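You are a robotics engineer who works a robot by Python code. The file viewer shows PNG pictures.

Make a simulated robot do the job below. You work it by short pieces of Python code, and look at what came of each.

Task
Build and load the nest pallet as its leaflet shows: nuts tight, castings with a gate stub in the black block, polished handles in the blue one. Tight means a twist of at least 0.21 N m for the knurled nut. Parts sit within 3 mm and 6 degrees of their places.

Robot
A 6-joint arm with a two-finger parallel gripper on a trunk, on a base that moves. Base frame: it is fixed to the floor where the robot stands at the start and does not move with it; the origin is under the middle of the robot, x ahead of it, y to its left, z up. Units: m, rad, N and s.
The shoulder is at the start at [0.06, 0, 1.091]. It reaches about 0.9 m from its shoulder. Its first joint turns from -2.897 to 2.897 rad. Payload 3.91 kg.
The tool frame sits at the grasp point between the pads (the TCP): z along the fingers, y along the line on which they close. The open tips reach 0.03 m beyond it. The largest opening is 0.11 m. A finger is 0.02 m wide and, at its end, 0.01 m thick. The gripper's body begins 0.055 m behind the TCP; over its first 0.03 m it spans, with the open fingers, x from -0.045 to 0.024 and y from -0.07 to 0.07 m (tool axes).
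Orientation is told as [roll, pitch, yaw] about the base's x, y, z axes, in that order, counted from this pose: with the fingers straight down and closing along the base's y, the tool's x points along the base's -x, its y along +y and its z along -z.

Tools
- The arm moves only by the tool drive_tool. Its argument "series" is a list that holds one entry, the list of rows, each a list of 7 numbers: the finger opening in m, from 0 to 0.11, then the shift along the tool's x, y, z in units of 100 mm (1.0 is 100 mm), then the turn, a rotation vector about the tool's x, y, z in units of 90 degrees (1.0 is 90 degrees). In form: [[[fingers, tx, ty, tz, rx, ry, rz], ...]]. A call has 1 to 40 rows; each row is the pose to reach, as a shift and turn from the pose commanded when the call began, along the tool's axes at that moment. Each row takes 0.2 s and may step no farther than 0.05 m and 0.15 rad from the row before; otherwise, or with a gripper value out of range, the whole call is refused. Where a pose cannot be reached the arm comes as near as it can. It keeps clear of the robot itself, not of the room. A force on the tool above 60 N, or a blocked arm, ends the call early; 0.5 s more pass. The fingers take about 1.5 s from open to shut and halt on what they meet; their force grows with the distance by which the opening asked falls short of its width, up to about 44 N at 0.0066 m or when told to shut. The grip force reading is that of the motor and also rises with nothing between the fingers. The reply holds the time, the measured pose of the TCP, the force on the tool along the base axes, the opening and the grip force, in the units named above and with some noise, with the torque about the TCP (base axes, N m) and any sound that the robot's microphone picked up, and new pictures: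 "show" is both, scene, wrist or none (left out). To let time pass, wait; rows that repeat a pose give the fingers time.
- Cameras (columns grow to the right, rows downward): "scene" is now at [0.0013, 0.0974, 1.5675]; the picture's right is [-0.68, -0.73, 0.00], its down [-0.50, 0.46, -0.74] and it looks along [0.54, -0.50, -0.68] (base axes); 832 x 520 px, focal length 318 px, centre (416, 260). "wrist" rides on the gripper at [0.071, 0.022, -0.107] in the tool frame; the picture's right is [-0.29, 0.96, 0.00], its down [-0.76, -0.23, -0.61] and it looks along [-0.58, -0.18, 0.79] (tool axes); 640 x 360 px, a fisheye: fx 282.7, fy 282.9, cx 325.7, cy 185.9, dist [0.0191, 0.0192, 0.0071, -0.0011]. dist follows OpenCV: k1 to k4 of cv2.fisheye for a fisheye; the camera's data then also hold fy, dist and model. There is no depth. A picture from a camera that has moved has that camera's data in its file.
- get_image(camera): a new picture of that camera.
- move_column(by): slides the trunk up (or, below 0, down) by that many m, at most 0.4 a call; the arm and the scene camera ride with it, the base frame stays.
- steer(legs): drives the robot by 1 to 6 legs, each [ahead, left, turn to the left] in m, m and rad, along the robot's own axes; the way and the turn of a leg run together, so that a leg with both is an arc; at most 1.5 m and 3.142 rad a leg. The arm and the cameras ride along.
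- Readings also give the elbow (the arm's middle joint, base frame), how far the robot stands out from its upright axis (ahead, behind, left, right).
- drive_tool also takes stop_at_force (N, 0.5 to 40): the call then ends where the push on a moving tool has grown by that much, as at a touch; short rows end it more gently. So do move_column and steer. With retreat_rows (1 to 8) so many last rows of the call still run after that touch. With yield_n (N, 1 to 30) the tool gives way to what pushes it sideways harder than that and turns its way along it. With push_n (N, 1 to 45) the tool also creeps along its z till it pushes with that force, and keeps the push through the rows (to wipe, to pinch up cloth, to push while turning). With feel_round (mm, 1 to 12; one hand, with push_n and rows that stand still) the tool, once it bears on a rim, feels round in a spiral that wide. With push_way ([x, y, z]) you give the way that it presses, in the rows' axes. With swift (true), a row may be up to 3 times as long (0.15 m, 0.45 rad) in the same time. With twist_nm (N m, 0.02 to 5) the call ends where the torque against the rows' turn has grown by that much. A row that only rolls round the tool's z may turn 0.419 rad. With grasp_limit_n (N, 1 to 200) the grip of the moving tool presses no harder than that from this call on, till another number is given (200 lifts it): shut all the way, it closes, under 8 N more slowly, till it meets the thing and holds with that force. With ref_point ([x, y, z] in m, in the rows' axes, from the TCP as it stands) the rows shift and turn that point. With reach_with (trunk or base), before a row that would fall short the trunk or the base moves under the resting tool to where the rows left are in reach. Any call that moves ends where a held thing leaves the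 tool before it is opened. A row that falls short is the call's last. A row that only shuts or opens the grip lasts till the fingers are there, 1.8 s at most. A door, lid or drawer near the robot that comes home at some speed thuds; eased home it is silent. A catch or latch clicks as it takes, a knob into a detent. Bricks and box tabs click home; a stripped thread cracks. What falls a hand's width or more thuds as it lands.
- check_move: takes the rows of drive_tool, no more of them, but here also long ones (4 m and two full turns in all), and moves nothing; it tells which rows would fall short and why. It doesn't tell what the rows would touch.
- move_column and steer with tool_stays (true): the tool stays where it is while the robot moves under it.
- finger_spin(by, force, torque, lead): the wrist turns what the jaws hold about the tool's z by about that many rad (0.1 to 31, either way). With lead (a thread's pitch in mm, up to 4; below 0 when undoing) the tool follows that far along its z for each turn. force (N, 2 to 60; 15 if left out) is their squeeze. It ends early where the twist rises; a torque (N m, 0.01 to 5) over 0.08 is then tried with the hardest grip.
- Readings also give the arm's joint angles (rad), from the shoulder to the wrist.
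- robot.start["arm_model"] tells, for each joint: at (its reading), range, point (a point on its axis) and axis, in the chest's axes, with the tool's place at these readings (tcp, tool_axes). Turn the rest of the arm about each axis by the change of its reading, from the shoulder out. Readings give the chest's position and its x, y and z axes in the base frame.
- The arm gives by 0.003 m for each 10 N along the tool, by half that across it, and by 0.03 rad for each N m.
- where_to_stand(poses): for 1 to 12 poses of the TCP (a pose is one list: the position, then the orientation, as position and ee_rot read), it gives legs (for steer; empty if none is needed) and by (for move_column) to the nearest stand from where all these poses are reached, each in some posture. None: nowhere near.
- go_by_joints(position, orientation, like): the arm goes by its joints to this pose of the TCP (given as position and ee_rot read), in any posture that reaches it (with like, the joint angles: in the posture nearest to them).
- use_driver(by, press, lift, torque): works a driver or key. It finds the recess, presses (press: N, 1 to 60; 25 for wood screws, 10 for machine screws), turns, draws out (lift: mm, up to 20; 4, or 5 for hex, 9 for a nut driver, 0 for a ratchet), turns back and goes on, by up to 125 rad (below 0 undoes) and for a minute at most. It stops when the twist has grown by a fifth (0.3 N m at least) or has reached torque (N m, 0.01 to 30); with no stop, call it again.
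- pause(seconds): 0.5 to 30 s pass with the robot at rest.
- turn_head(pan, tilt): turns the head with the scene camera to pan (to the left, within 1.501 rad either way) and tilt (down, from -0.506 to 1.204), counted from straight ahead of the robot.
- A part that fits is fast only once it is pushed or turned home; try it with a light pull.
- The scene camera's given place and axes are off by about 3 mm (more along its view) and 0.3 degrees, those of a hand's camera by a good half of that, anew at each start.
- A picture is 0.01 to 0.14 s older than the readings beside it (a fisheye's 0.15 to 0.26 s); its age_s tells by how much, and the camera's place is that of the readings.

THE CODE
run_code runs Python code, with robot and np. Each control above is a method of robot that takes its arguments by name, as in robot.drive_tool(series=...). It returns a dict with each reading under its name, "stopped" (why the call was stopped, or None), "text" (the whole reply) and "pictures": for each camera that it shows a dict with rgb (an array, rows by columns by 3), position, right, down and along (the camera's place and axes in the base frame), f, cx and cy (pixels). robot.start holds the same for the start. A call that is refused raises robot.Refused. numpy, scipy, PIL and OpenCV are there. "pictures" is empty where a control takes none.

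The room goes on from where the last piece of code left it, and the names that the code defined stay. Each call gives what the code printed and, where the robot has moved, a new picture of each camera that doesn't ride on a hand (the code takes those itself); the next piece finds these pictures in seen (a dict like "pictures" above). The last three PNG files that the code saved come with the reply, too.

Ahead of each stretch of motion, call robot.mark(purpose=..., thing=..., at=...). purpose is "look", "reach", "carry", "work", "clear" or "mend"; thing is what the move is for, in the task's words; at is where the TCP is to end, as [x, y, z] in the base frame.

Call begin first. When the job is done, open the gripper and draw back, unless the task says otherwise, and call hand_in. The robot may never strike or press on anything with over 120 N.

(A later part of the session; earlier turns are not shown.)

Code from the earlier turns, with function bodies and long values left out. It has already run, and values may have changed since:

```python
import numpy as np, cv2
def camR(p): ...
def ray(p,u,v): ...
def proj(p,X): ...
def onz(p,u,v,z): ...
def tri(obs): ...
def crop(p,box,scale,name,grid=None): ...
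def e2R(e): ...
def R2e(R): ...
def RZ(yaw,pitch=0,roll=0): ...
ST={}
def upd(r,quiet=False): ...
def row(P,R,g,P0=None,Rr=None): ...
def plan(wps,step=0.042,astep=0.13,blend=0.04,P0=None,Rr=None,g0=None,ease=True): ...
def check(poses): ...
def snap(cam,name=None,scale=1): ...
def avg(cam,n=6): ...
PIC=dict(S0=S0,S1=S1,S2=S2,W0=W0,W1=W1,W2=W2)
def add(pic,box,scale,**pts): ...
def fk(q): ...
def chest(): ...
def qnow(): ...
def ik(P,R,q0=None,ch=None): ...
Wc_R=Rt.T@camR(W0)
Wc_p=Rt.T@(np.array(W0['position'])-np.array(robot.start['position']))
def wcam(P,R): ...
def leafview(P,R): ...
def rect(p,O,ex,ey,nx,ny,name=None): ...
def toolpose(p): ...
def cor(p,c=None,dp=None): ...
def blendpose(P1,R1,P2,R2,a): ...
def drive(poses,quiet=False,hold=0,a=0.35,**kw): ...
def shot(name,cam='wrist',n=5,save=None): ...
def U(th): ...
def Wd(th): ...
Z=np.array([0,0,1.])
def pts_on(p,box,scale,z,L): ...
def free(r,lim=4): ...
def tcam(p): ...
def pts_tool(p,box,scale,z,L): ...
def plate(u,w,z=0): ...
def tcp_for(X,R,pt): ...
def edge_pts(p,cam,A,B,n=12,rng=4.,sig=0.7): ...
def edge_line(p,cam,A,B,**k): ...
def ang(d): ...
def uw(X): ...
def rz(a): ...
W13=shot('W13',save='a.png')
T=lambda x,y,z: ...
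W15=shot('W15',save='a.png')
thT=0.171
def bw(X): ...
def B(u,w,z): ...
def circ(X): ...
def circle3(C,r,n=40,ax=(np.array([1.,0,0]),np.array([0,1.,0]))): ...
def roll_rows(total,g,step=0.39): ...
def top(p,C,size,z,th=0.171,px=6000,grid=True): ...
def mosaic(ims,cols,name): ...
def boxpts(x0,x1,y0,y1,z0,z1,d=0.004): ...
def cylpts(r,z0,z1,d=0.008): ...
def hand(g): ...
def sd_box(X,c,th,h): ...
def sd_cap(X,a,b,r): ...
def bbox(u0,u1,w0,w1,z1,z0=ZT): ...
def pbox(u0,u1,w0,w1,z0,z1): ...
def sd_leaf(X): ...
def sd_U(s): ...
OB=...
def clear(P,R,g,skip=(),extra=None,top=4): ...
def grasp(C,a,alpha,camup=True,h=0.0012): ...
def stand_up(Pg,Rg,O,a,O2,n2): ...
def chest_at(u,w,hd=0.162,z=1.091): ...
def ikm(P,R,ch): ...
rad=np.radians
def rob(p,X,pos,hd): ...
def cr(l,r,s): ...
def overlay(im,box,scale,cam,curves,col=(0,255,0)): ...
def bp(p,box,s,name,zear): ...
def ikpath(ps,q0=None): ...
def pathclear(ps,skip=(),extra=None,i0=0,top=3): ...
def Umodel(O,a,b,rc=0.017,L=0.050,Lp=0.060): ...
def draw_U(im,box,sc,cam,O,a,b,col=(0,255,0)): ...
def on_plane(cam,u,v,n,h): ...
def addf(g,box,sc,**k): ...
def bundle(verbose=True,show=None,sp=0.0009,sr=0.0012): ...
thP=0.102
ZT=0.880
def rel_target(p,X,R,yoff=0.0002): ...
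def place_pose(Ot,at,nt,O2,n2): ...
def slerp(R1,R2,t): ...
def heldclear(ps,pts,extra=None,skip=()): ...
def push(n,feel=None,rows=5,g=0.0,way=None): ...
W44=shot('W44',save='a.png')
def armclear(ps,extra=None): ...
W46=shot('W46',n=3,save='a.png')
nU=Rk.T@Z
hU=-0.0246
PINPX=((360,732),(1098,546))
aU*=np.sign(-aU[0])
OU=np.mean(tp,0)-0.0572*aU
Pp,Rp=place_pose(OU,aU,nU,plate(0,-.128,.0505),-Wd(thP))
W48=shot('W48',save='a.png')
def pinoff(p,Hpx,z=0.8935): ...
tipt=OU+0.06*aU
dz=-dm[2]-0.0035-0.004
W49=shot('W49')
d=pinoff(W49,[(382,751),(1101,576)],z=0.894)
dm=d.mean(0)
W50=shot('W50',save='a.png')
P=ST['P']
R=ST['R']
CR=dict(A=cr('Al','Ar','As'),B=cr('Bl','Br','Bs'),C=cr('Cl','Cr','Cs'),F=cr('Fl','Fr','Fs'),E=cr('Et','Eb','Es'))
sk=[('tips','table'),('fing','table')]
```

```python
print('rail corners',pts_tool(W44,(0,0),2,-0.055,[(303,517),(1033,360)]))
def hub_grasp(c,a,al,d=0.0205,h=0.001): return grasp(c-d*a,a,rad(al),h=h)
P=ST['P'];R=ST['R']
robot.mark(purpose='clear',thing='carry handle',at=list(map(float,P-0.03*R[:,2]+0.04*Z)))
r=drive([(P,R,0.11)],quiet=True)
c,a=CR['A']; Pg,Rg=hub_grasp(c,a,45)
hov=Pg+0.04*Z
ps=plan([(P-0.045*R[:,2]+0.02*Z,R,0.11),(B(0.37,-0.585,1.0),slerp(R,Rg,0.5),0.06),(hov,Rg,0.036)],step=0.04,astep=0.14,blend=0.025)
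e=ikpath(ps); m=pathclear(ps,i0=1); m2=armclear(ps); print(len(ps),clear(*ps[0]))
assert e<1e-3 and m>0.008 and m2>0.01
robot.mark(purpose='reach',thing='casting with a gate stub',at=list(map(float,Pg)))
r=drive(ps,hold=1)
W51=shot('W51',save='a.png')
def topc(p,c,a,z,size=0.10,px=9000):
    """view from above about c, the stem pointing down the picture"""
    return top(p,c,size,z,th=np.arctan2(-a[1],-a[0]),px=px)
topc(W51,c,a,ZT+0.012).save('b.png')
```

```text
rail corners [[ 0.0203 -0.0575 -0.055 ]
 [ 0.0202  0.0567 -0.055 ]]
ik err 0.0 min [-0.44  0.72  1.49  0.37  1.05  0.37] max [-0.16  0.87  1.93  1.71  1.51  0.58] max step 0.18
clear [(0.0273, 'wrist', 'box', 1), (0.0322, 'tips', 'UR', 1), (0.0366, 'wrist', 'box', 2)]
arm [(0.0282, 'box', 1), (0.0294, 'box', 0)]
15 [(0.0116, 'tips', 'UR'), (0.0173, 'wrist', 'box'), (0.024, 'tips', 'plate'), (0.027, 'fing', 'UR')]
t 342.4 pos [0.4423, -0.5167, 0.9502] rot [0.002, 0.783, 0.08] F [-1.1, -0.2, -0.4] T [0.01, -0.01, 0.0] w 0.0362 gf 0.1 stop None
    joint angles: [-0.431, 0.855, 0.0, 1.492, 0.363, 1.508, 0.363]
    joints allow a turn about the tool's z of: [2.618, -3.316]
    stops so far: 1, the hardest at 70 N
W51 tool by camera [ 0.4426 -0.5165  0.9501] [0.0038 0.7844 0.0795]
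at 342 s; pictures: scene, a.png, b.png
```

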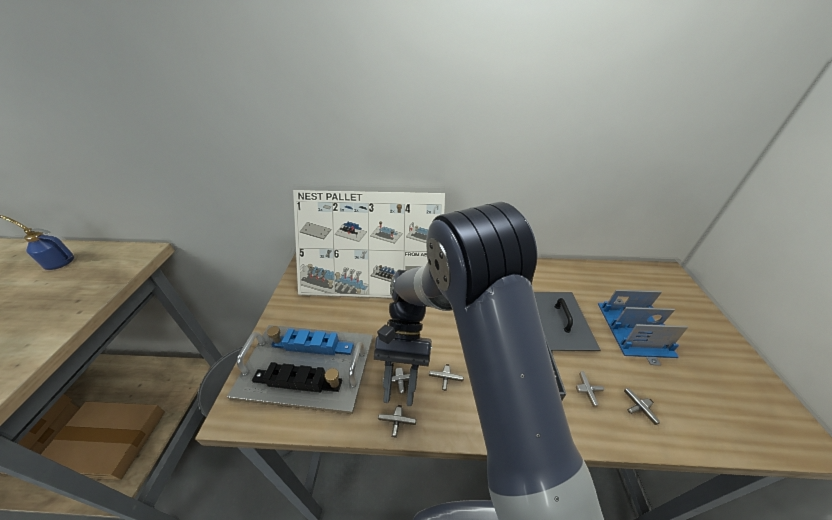

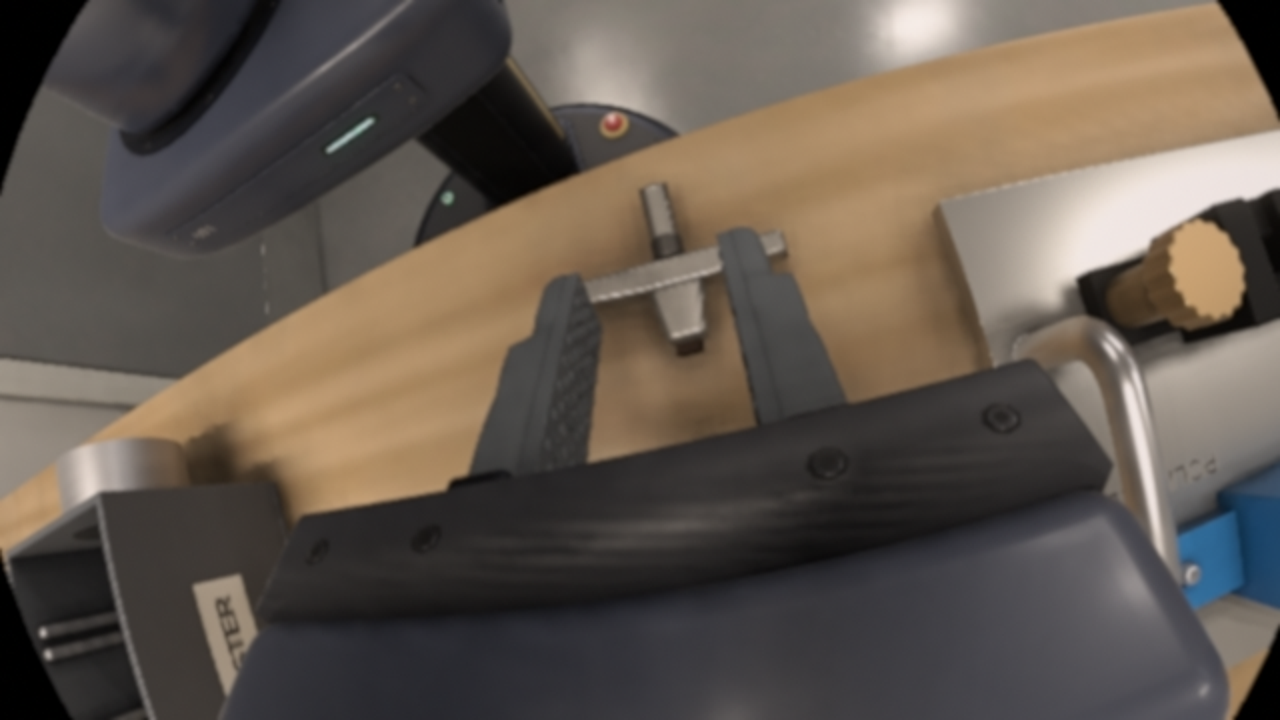

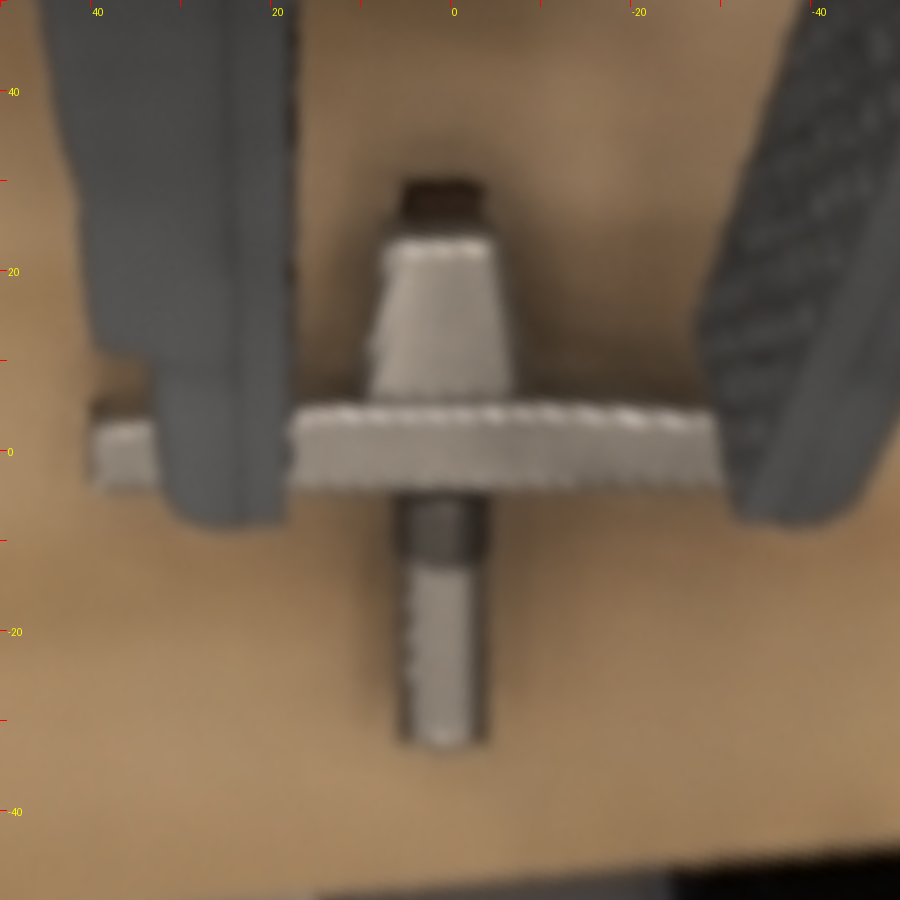

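```python
def hand(g):
    H={}
    H['tips']=np.vstack([boxpts(-.01,.01,g/2,g/2+.01,.008,.0295),boxpts(-.01,.01,-g/2-.01,-g/2,.008,.0295)])
    H['fing']=np.vstack([boxpts(-.012,.012,g/2,g/2+.017,-.055,.008),boxpts(-.012,.012,-g/2-.017,-g/2,-.055,.008)])
    hw=max(.063,g/2+.017)
    H['body']=np.vstack([boxpts(-.026,.026,-hw,hw,-.115,-.055,.006),boxpts(-.046,-.026,-.045,.045,-.115,-.055,.006)])
    H['wrist']=np.vstack([cylpts(.044,-.17,-.115),cylpts(.055,-.25,-.17)])
    H['cam']=np.vstack([Wc_p+boxpts(-.017,.017,-.017,.017,-.032,.002)@Wc_R.T,boxpts(.03,.08,.005,.03,-.135,-.115)])
    return H
def refine(c,a,x0,y0,x1,y1,yb,px=9000,size=0.10):
    """from the rectified view: a point on the hub's axis, one on the stem's, and the row of the bar's lower edge"""
    n=size*px; th=np.arctan2(-a[1],-a[0])
    f=lambda x,y: c+(n/2-y)/px*U(th)+(n/2-x)/px*Wd(th)
    A,Bq=f(x0,y0),f(x1,y1); a2=(Bq-A)/np.linalg.norm(Bq-A); xb=x0+(x1-x0)*(yb-y0)/(y1-y0)
    return f(xb,yb)-0.0043*a2,a2
def pick_cross(p,c,a,al,g=0.034,tag=''):
    Pg,Rg=hub_grasp(c,a,al); Pt=rel_target(p,Pg,Rg)
    print('target',Pg,'shift',Pt-ST['P'],clear(Pg,Rg,g,skip=sk,top=2))
    r=drive(plan([(Pt+0.025*Z,Rg,g),(Pt+0.011*Z,Rg,g)],step=0.014,ease=False),quiet=True)
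    assert free(r),r['text']
    r=drive([(Pt+(0.011-0.003*i)*Z,Rg,g) for i in range(1,7)],stop_at_force=3)
    q=shot('Wt'+tag,n=3)
    im=topc(q,c,a,ZT+0.012,px=6000)
    assert r['stopped'] and abs(ST['mP'][2]-(Pg[2]-0.001))<0.003,im.save('a.png')
    return im
c,a=refine(c,a,440,300,443,740,489); print(bw(c),a)
pick_cross(W51,c,a,45,tag='A').save('a.png')
```

```text
[ 0.3136 -0.5796  0.886 ] [-0.9968 -0.0798  0.    ]
target [ 0.4414 -0.5151  0.9086] shift [-0.0012  0.0013 -0.0415] [(0.0339, 'body', 'table'), (0.0402, 'body', 'UR')]
t 345.1 pos [0.4409, -0.5156, 0.9088] rot [-0.001, 0.784, 0.075] F [0.6, -0.3, -0.5] T [-0.01, 0.0, -0.01] w 0.0338 gf 0.0 stop stopped in row 5: the force on the tool changed by as much as was asked; the commanded pose now lies on the row's line, as far along as the tool got
    joint angles: [-0.436, 0.944, 0.0, 1.491, 0.37, 1.429, 0.337]
    joints allow a turn about the tool's z of: [2.618, -3.316]
    stops so far: 1, the hardest at 70 N
    stopped in row 5: the force on the tool changed by as much as was asked; the commanded pose now lies on the row's line, as far along as the tool got
WtA tool by camera [ 0.4393 -0.516   0.9091] [-0.0008  0.7876  0.0763]
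at 345 s; pictures: scene, a.png
```

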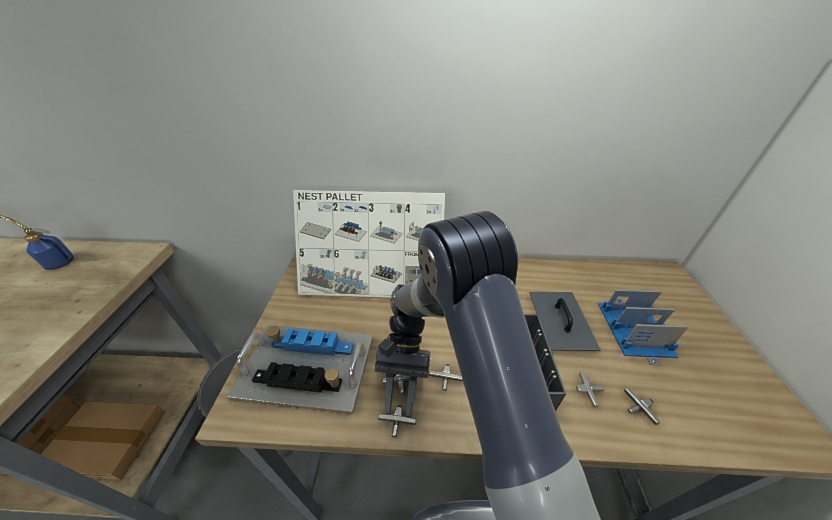

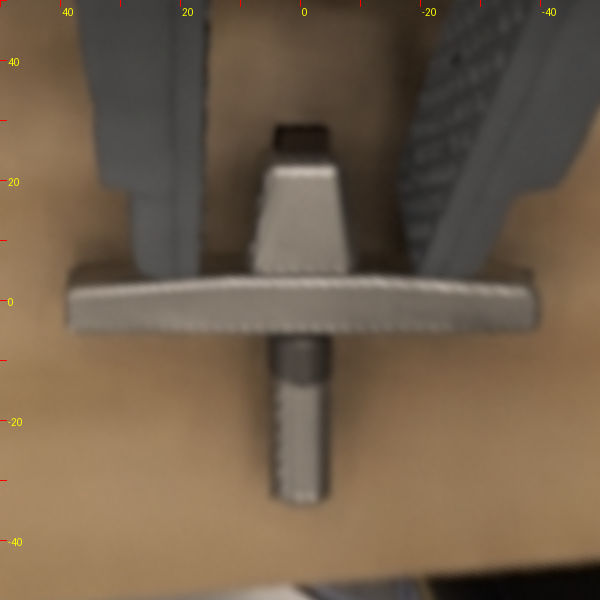

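```python
def close_lift(tag,thing,target):
    P=ST['P']+0.0004*Z; R=ST['R']
    r=drive([(P,R,0.0)],hold=1)
    q=shot('Wg'+tag,n=4); Pk,Rk=ST['mP'],blendpose(ST['mP'],ST['mR'],ST['mP'],toolpose(q)[1],0.5)[1]
    assert 0.009<r['grip_width']<0.018
    robot.mark(purpose='carry',thing=thing,at=list(map(float,target)))
    r=drive(plan([(P+0.04*Z,R,0.0)],step=0.02))
    q2=shot('Wl'+tag,n=4)
    mosaic([crop(q,(240,60,430,190),5,'c.png',10),crop(q2,(240,60,430,190),5,'c.png',10)],1,'c.png')
    return Pk,Rk,q,q2
Pk,Rk,q,q2=close_lift('A','casting with a gate stub',plate(-.047,.04,.07))
```

```text
t 346.1 pos [0.4408, -0.5149, 0.9084] rot [-0.002, 0.786, 0.075] F [-0.2, 0.7, -0.3] T [-0.03, 0.02, 0.0] w 0.0002 gf 34.3 stop None
    joint angles: [-0.436, 0.944, 0.0, 1.485, 0.37, 1.433, 0.34]
    joints allow a turn about the tool's z of: [2.618, -3.316]
    stops so far: 1, the hardest at 70 N
WgA tool by camera [ 0.4418 -0.5142  0.9089] [-0.0042  0.7881  0.0714]
Traceback (most recent call last):
  File "code88", line 12, in <module>
    Pk,Rk,q,q2=close_lift('A','casting with a gate stub',plate(-.047,.04,.07))
               ~~~~~~~~~~^^^^^^^^^^^^^^^^^^^^^^^^^^^^^^^^^^^^^^^^^^^^^^^^^^^^^
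  File "code88", line 6, in close_lift
    assert 0.009<r['grip_width']<0.018
           ^^^^^^^^^^^^^^^^^^^^^^^^^^^
AssertionError
at 346 s; pictures: scene
```

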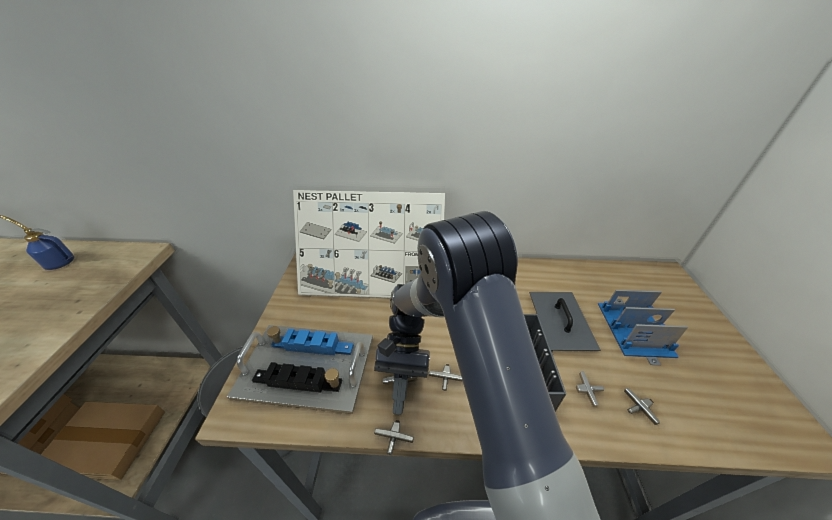

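```python
from PIL import Image
Image.fromarray(PIC['WtA']['rgb']).resize((1280,720)).save('a1.png')
Image.fromarray(PIC['WgA']['rgb']).resize((1280,720)).save('a2.png')
print(ST)
```

```text
{'P': array([ 0.4409, -0.5154,  0.9089]), 'R': array([[-0.7056, -0.0759, -0.7045],
       [-0.053 ,  0.9971, -0.0543],
       [ 0.7066, -0.001 , -0.7076]]), 'r': {'stopped': None, 'text': "time_s: 346.1\nposition: [0.4408, -0.5149, 0.9084]\nee_rot: [-0.002, 0.786, 0.075]\nft_force: [-0.2, 0.7, -0.3]\ntorque: [-0.03, 0.02, 0.0]\ngrip_width: 0.0002\ngripper_force: 34.3\njoint angles: [-0.436, 0.944, 0.0, 1.485, 0.37, 1.433, 0.34]\nelbow: [0.4236, -0.6151, 1.3276]\njoints allow a turn about the tool's z of: [2.618, -3.316]\ntrunk travel left (down, up): [-0.531, 0.059]\nrobot x, y, heading: [0.1378, -0.7836, 0.171]\nstands out: [0.55, 0.296, 0.296, 0.296]\nchest position: [0.1379, -0.7845, 1.0905]\nchest axes: [[0.9857, 0.1685, -0.0008], [-0.1685, 0.9857, -0.001], [0.0007, 0.0011, 1.0]]\nhead pan, tilt: [0.051, 0.702]\nstops so far: 1, the hardest at 70 N", 'time_s': 346.1, 'position': [0.4408, -0.5149, 0.9084], 'ee_rot': [-0.002, 0.786, 0.075], 'ft_force': [-0.2, 0.7, -0.3], 'torque': [-0.03, 0.02, 0.0], 'grip_width': 0.0002, 'gripper_force': 34.3, 'joint angles': [-0.436, 0.944, 0.0, 1.485, 0.37, 1.433, 0.34], 'elbow': [0.4236, -0.6151, 1.3276], "joints allow a turn about the tool's z of": [2.618, -3.316], 'trunk travel left (down, up)': [-0.531, 0.059], 'robot x, y, heading': [0.1378, -0.7836, 0.171], 'stands out': [0.55, 0.296, 0.296, 0.296], 'chest position': [0.1379, -0.7845, 1.0905], 'chest axes': [[0.9857, 0.1685, -0.0008], [-0.1685, 0.9857, -0.001], [0.0007, 0.0011, 1.0]], 'head pan, tilt': [0.051, 0.702], 'stops so far': '1, the hardest at 70 N', 'pictures': {}}, 'g': 0.0, 'cP':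 array([ 0.635, -0.36 ,  1.06 ]), 'cR': array([[ 0.1288, -0.9917,  0.    ],
       [-0.9917, -0.1288,  0.    ],
       [ 0.    ,  0.    , -1.    ]]), 'mP': array([ 0.4408, -0.5149,  0.9084]), 'mR': array([[-0.7047, -0.0763, -0.7054],
       [-0.053 ,  0.9971, -0.055 ],
       [ 0.7075, -0.0014, -0.7067]])}
at 346 s; pictures: a1.png, a2.png
```

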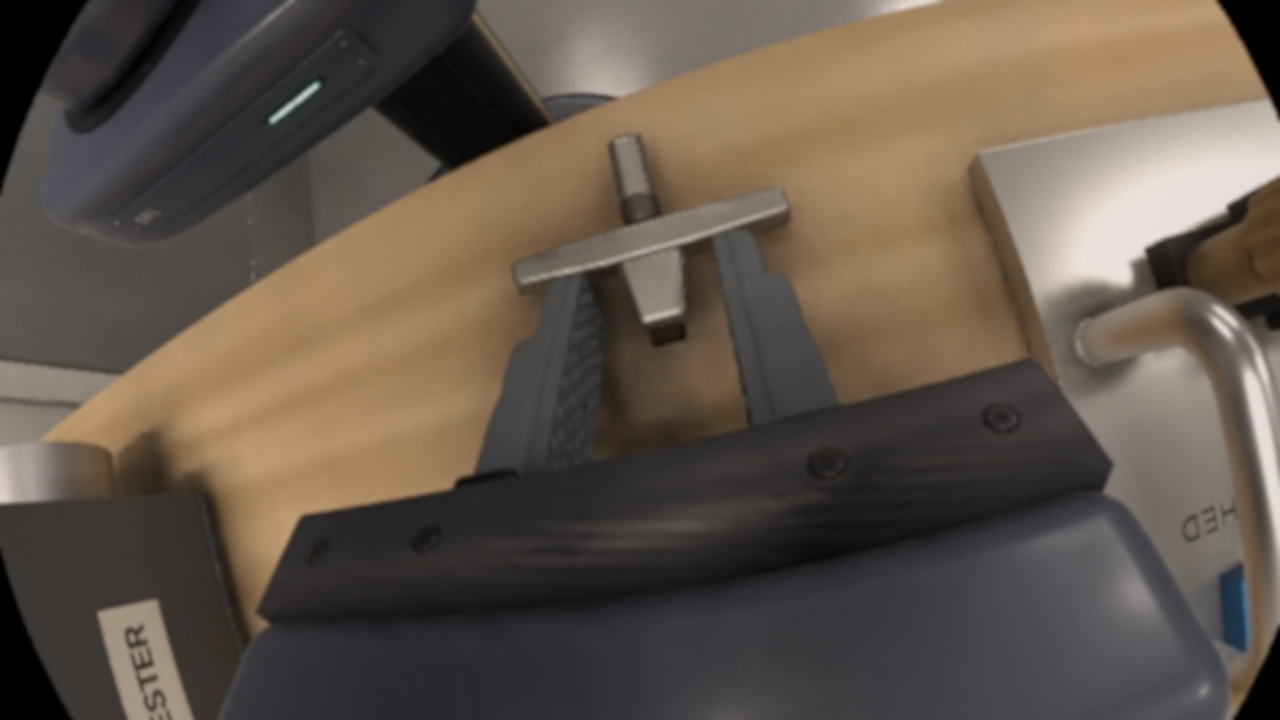

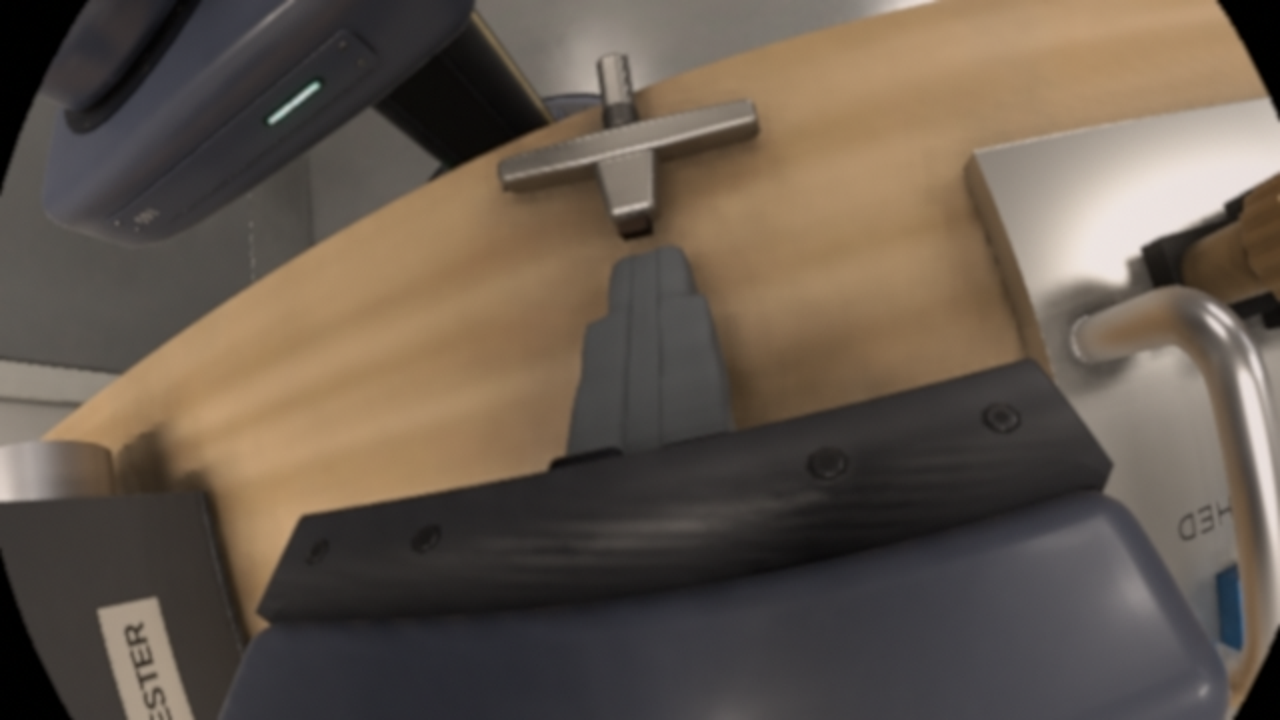

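```python
print(CR['A'], bw(CR['A'][0]))
q=shot('WA2',n=5)
c,a=CR['A']
i1=topc(PIC['WtA'],c,a,ZT+0.012,size=0.14,px=6000); i2=topc(q,c,a,ZT+0.012,size=0.14,px=6000)
mosaic([i1,i2],2,'a.png')
mosaic([crop(PIC['WtA'],(240,50,420,190),6,'c.png',10),crop(q,(240,20,420,160),6,'c.png',10)],1,'c.png')
```

```text
(array([ 0.4077, -0.5188,  0.886 ]), array([-0.9973, -0.073 ,  0.    ])) [ 0.3135 -0.5806  0.886 ]
WA2 tool by camera [ 0.4418 -0.5142  0.9089] [-0.0042  0.7881  0.0714]
at 346 s; pictures: a.png, c.png
```

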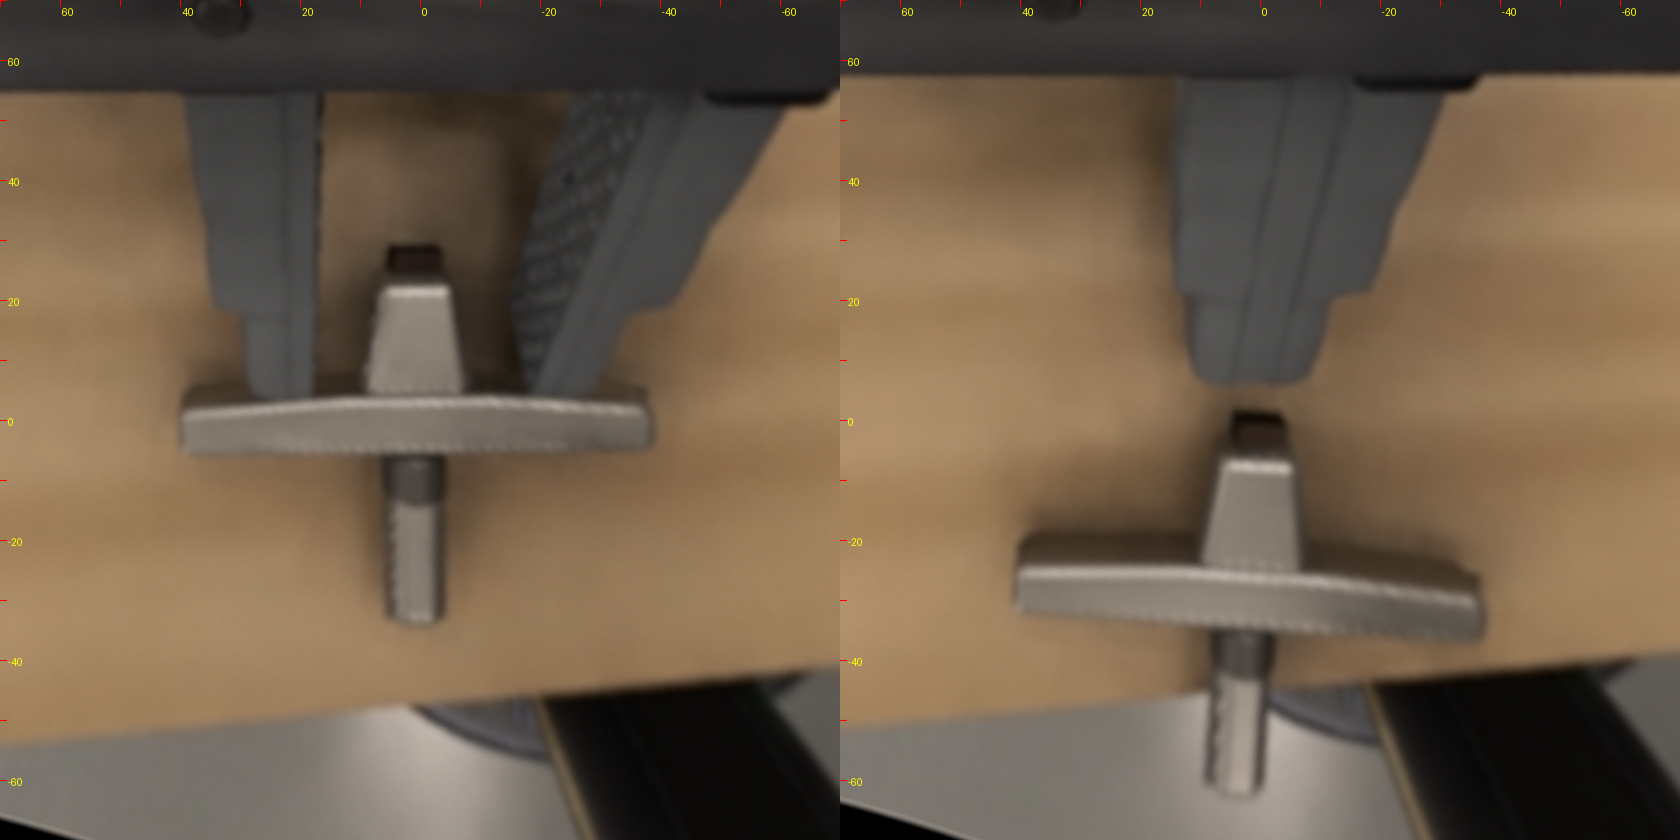

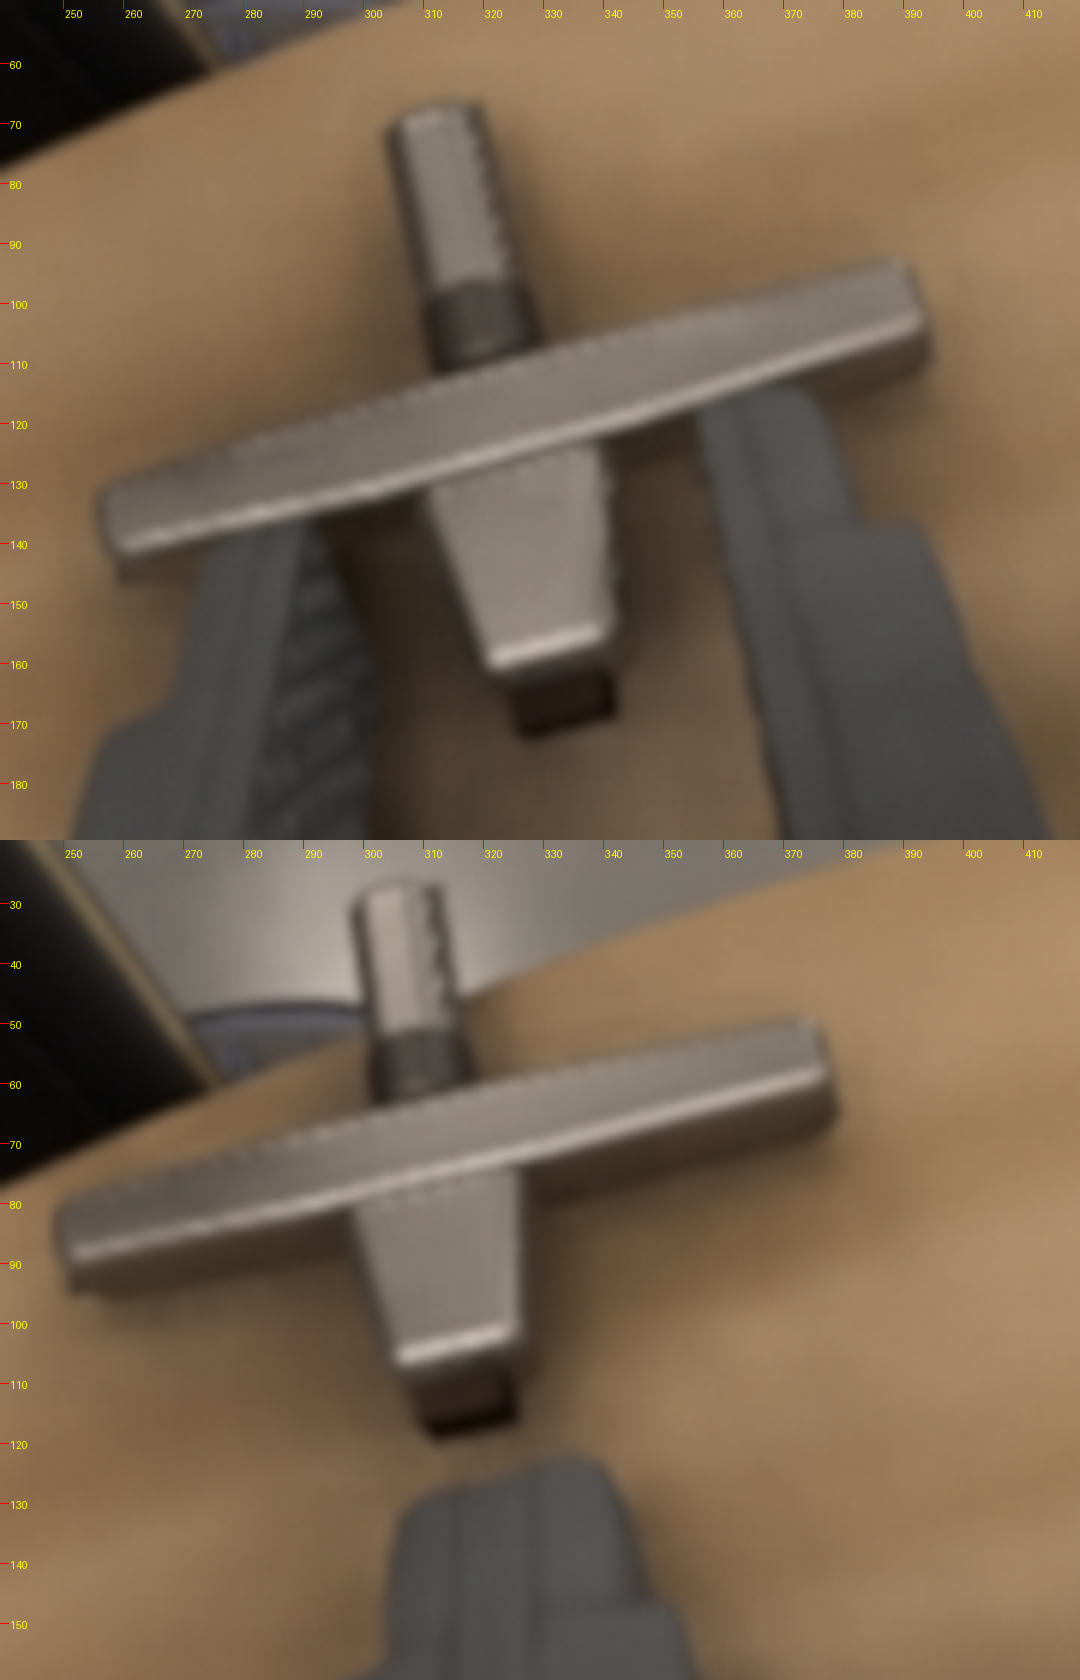

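```python
s=shot('S20','scene',n=5)
Image.fromarray(s['rgb']).resize((1664,1040),Image.BICUBIC).save('a.png')
print([k for k in PIC.keys()])
for k,v in OB.items(): print(k,v)
```

```text
['S0', 'S1', 'S2', 'W0', 'W1', 'W2', 'W3', 'S3', 'W4', 'W5', 'W6a', 'W6', 'S4', 'W7', 'W8', 'W9', 'W10', 'S5', 'W11', 'W12', 'S6', 'W13', 'W14', 'S7', 'W15', 'S8', 'W16', 'S9', 'W17', 'W18', 'S10', 'W19', 'S11', 'W20a', 'W20', 'W21', 'W22a', 'W22', 'S12', 'W23', 'W24', 'W25', 'W26', 'S13', 'W27', 'S14', 'W28a', 'W28', 'W29', 'W30', 'W31', 'W32', 'W33', 'W34', 'W35', 'W36', 'W37', 'W38', 'W39', 'W40', 'W41', 'W42', 'W43', 'W44', 'S15', 'W45', 'W46', 'W47', 'W48', 'W49', 'W50', 'W51', 'WtA', 'WgA', 'WA2', 'S20']
table <function bbox.<locals>.<lambda> at 0x7fb903d89440>
box <function bbox.<locals>.<lambda> at 0x7fb903d89260>
stubB <function <lambda> at 0x7fb903d891c0>
stubF <function <lambda> at 0x7fb903d893a0>
lid <function bbox.<locals>.<lambda> at 0x7fb903d89300>
lidh <function bbox.<locals>.<lambda> at 0x7fb903d894e0>
rack <function bbox.<locals>.<lambda> at 0x7fb903d89800>
rackb <function bbox.<locals>.<lambda> at 0x7fb903d89620>
wall <function <lambda> at 0x7fb903d89580>
leaf <function sd_leaf at 0x7fb903d88b80>
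plate <function pbox.<locals>.<lambda> at 0x7fb903d89760>
blue <function pbox.<locals>.<lambda> at 0x7fb903d896c0>
black <function pbox.<locals>.<lambda> at 0x7fb903d898a0>
nutF <function pbox.<locals>.<lambda> at 0x7fb903d89bc0>
nutB <function pbox.<locals>.<lambda> at 0x7fb903d899e0>
UL <function sd_U.<locals>.<lambda> at 0x7fb903d96b60>
UR <function sd_U.<locals>.<lambda> at 0x7fb903d94360>
at 346 s; pictures: a.png
```

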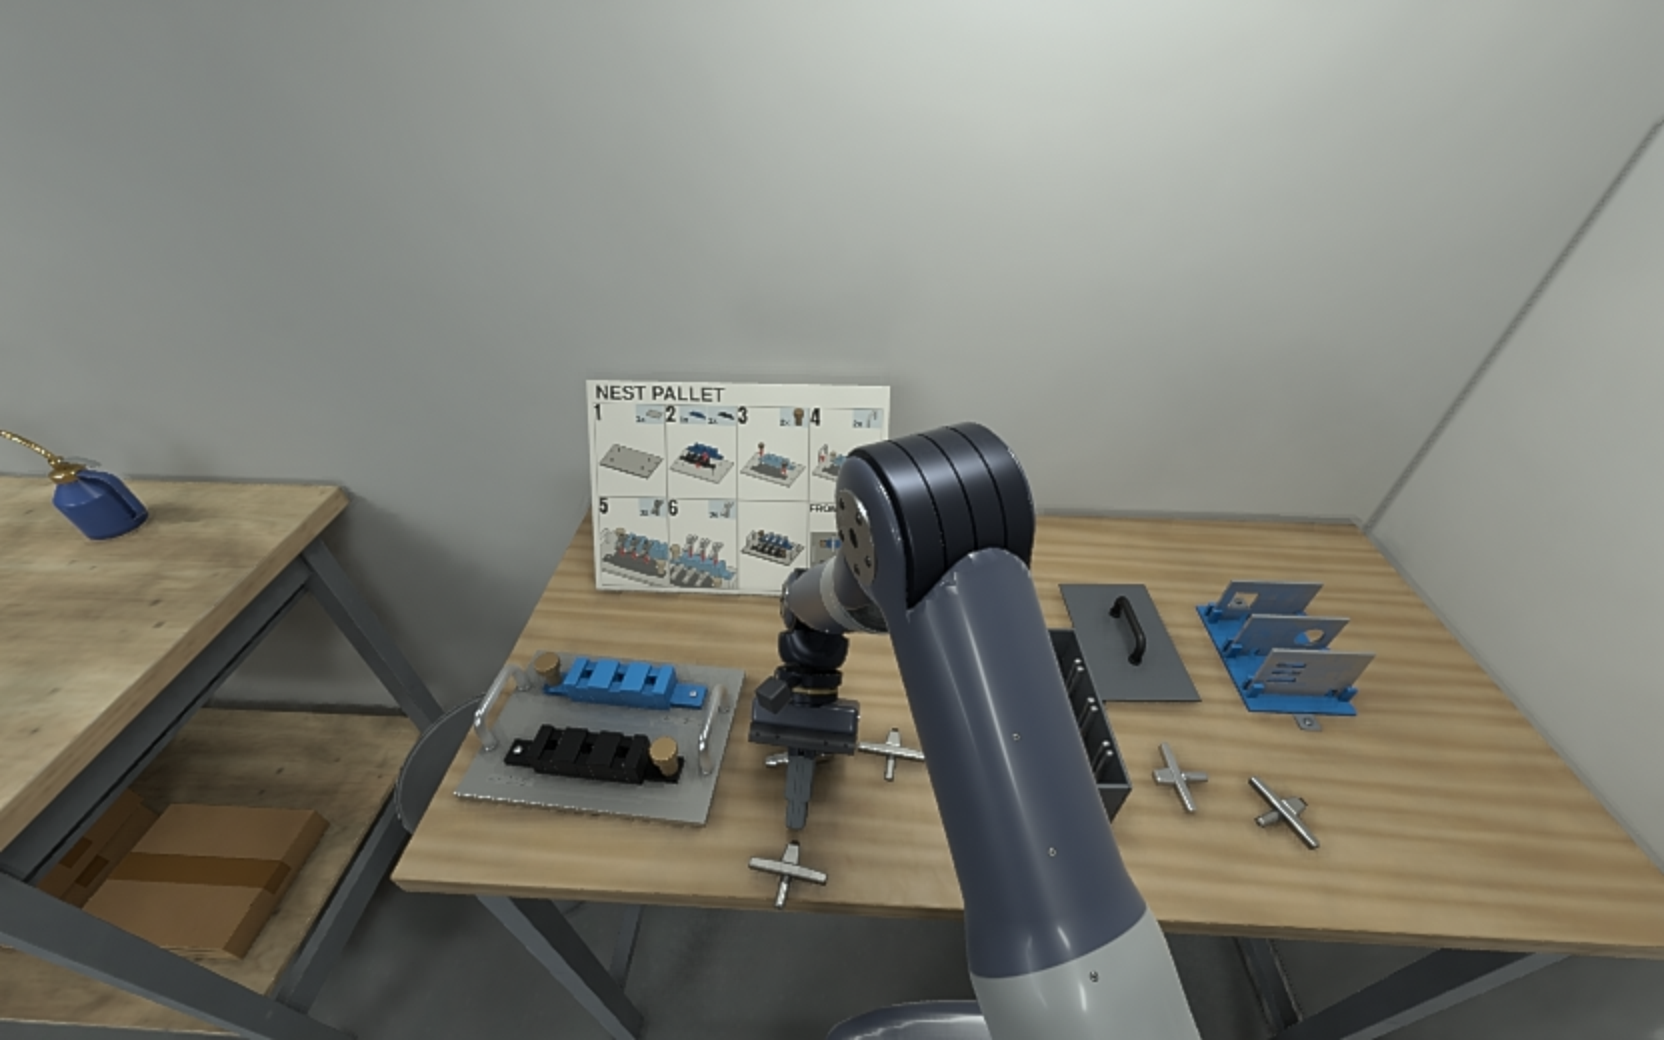

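```python
print(sk)
q=PIC['WA2']; c,a=CR['A']
cA,aA=refine(c,a,1255-840,480,1236-840,780,631,px=6000,size=0.14)
print(bw(cA),np.degrees(np.arctan2(aA[1],aA[0])-thT))
for al in (45,50,55,60):
    Pg,Rg=hub_grasp(cA,aA,al,d=0.001)
    print('al',al,'pick',clear(Pg,Rg,0.092,skip=sk,top=3))
    for u in(-.047,.047):
        for w in (.04,0,-.04):
            P,R=stand_up(Pg,Rg,cA,aA,plate(u,w,.037),-Wd(thP))
            print('   ',u,w,clear(P,R,0.088,top=3))
```

```text
[('tips', 'table'), ('fing', 'table')]
[ 0.283  -0.5754  0.886 ] -189.2333919207222
al 45 pick [(0.0334, 'fing', 'plate'), (0.0339, 'body', 'table'), (0.0408, 'tips', 'plate')]
    -0.047 0.04 [(0.0094, 'cam', 'nutF'), (0.013, 'fing', 'blue'), (0.015, 'cam', 'UR')]
    -0.047 0 [(0.013, 'fing', 'blue'), (0.0199, 'body', 'nutF'), (0.02, 'tips', 'blue')]
    -0.047 -0.04 [(0.0133, 'fing', 'blue'), (0.0174, 'body', 'UR'), (0.02, 'tips', 'blue')]
    0.047 0.04 [(0.0033, 'cam', 'UR'), (0.013, 'fing', 'black'), (0.02, 'tips', 'black')]
    0.047 0 [(0.013, 'fing', 'black'), (0.0155, 'cam', 'UR'), (0.02, 'tips', 'black')]
    0.047 -0.04 [(0.0133, 'fing', 'black'), (0.0174, 'body', 'UR'), (0.018, 'fing', 'nutF')]
al 50 pick [(0.0264, 'body', 'table'), (0.0331, 'fing', 'plate'), (0.0405, 'tips', 'plate')]
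    -0.047 0.04 [(0.0132, 'fing', 'blue'), (0.0193, 'cam', 'nutF'), (0.02, 'tips', 'blue')]
    -0.047 0 [(0.0132, 'fing', 'blue'), (0.02, 'tips', 'blue'), (0.024, 'tips', 'black')]
    -0.047 -0.04 [(0.0136, 'fing', 'blue'), (0.02, 'tips', 'blue'), (0.024, 'tips', 'black')]
    0.047 0.04 [(0.0132, 'fing', 'black'), (0.0182, 'cam', 'UR'), (0.02, 'tips', 'black')]
    0.047 0 [(0.0132, 'fing', 'black'), (0.02, 'tips', 'black'), (0.0232, 'cam', 'UR')]
    0.047 -0.04 [(0.0136, 'fing', 'black'), (0.018, 'fing', 'nutF'), (0.02, 'tips', 'black')]
al 55 pick [(0.0187, 'body', 'table'), (0.033, 'fing', 'plate'), (0.0404, 'tips', 'plate')]
    -0.047 0.04 [(0.014, 'fing', 'blue'), (0.02, 'tips', 'blue'), (0.024, 'tips', 'black')]
    -0.047 0 [(0.014, 'fing', 'blue'), (0.02, 'tips', 'blue'), (0.024, 'tips', 'black')]
    -0.047 -0.04 [(0.0143, 'fing', 'blue'), (0.02, 'tips', 'blue'), (0.024, 'tips', 'black')]
    0.047 0.04 [(0.014, 'fing', 'black'), (0.02, 'tips', 'black'), (0.024, 'tips', 'blue')]
    0.047 0 [(0.014, 'fing', 'black'), (0.02, 'tips', 'black'), (0.024, 'tips', 'blue')]
    0.047 -0.04 [(0.0143, 'fing', 'black'), (0.018, 'fing', 'nutF'), (0.02, 'tips', 'black')]
al 60 pick [(0.0108, 'body', 'table'), (0.033, 'fing', 'plate'), (0.0402, 'tips', 'plate')]
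    -0.047 0.04 [(0.0151, 'fing', 'blue'), (0.02, 'tips', 'blue'), (0.024, 'tips', 'black')]
    -0.047 0 [(0.0151, 'fing', 'blue'), (0.02, 'tips', 'blue'), (0.024, 'tips', 'black')]
    -0.047 -0.04 [(0.0153, 'fing', 'blue'), (0.02, 'tips', 'blue'), (0.024, 'tips', 'black')]
    0.047 0.04 [(0.0151, 'fing', 'black'), (0.02, 'tips', 'black'), (0.024, 'tips', 'blue')]
    0.047 0 [(0.0151, 'fing', 'black'), (0.02, 'tips', 'black'), (0.024, 'tips', 'blue')]
    0.047 -0.04 [(0.0153, 'fing', 'black'), (0.0185, 'fing', 'nutF'), (0.02, 'tips', 'black')]
at 346 s; pictures: none, as the robot has not moved
```

```python
def end_grasp(c,a,al,d=-0.0003,h=0.001): return grasp(c-d*a,a,rad(al),h=h)
CR['A']=(cA,aA)
Pg,Rg=end_grasp(cA,aA,50); Pt=rel_target(PIC['WA2'],Pg,Rg)
robot.mark(purpose='mend',thing='casting with a gate stub',at=list(map(float,Pt)))
P0=ST['P']
ps=plan([(P0+0.014*Z,None,0.05),(P0+(Pt-P0)*0.35+0.022*Z,slerp(ST['R'],Rg,.5),0.092),(Pt+0.02*Z,Rg,0.092),(Pt+0.009*Z,Rg,0.092)],step=0.008,blend=0.01,ease=False)
print(len(ps)); pathclear(ps,skip=sk); ikpath(ps)
r=drive(ps,hold=1)
q=shot('WA3',n=4)
mosaic([topc(q,cA,aA,ZT+0.012,size=0.14,px=6000)],1,'a.png')
```

```text
10
clear [(0.0354, 'body', 'table', 9), (0.0361, 'fing', 'plate', 9), (0.0384, 'fing', 'plate', 8)]
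ik err 0.0 min [-0.46  0.88  1.49  0.37  1.4   0.35] max [-0.44  0.93  1.63  0.47  1.46  0.36] max step 0.02
t 348.5 pos [0.3916, -0.5192, 0.9154] rot [-0.001, 0.875, 0.016] F [-0.8, -0.1, -0.2] T [-0.02, -0.05, 0.0] w 0.092 gf 0.0 stop None
    joint angles: [-0.459, 0.901, 0.0, 1.627, 0.464, 1.407, 0.342]
    joints allow a turn about the tool's z of: [2.618, -3.316]
    stops so far: 1, the hardest at 70 N
WA3 tool by camera [ 0.3924 -0.52    0.917 ] [-0.0004  0.875   0.0152]
at 349 s; pictures: scene, a.png
```

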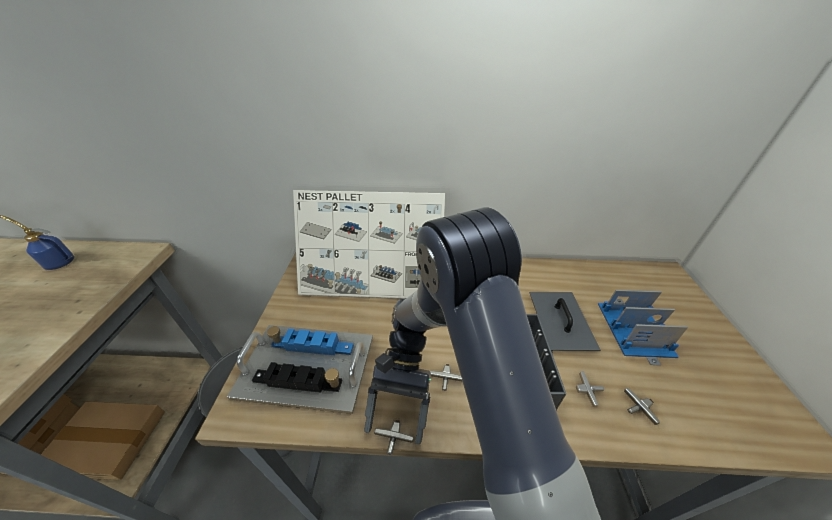

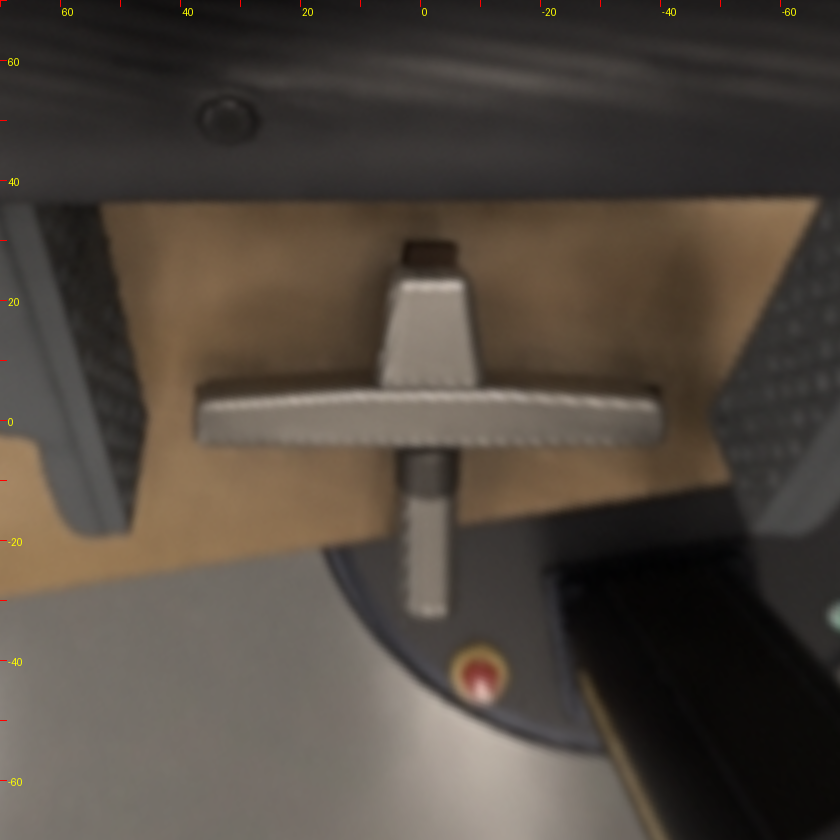

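```python
P0,R0_=ST['P'].copy(),ST['R']
r=drive([(P0-0.003*i*Z,R0_,0.086 if i>1 else 0.089) for i in range(1,5)],stop_at_force=3)
assert r['stopped'] and abs(ST['mP'][2]-(Pg[2]-0.001))<0.003
P=ST['P']+0.0004*Z
r=drive([(P,ST['R'],0.070)],hold=2,grasp_limit_n=15)
q=shot('WA4',n=4)
mosaic([topc(q,cA,aA,ZT+0.012,size=0.14,px=6000)],1,'a.png')
```

```text
t 350.0 pos [0.3905, -0.5194, 0.9071] rot [-0.003, 0.875, 0.011] F [0.2, 0.1, -0.1] T [-0.02, 0.04, 0.0] w 0.0862 gf 0.0 stop stopped in row 4: the force on the tool changed by as much as was asked; the commanded pose now lies on the row's line, as far along as the tool got
    joint angles: [-0.459, 0.923, 0.0, 1.625, 0.466, 1.389, 0.335]
    joints allow a turn about the tool's z of: [2.618, -3.316]
    stops so far: 1, the hardest at 70 N
    stopped in row 4: the force on the tool changed by as much as was asked; the commanded pose now lies on the row's line, as far along as the tool got
t 351.4 pos [0.3916, -0.5184, 0.908] rot [0.005, 0.878, 0.02] F [0.2, 1.5, 2.5] T [0.06, -0.03, -0.02] w 0.08 gf 12.7 stop None
    mean force: [-0.08, 0.35, 2.48]
    joint angles: [-0.459, 0.923, 0.0, 1.621, 0.469, 1.393, 0.33]
    joints allow a turn about the tool's z of: [2.618, -3.316]
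    stops so far: 1, the hardest at 70 N
WA4 tool by camera [ 0.3909 -0.519   0.9087] [0.0038 0.8788 0.017 ]
at 351 s; pictures: scene, a.png
```

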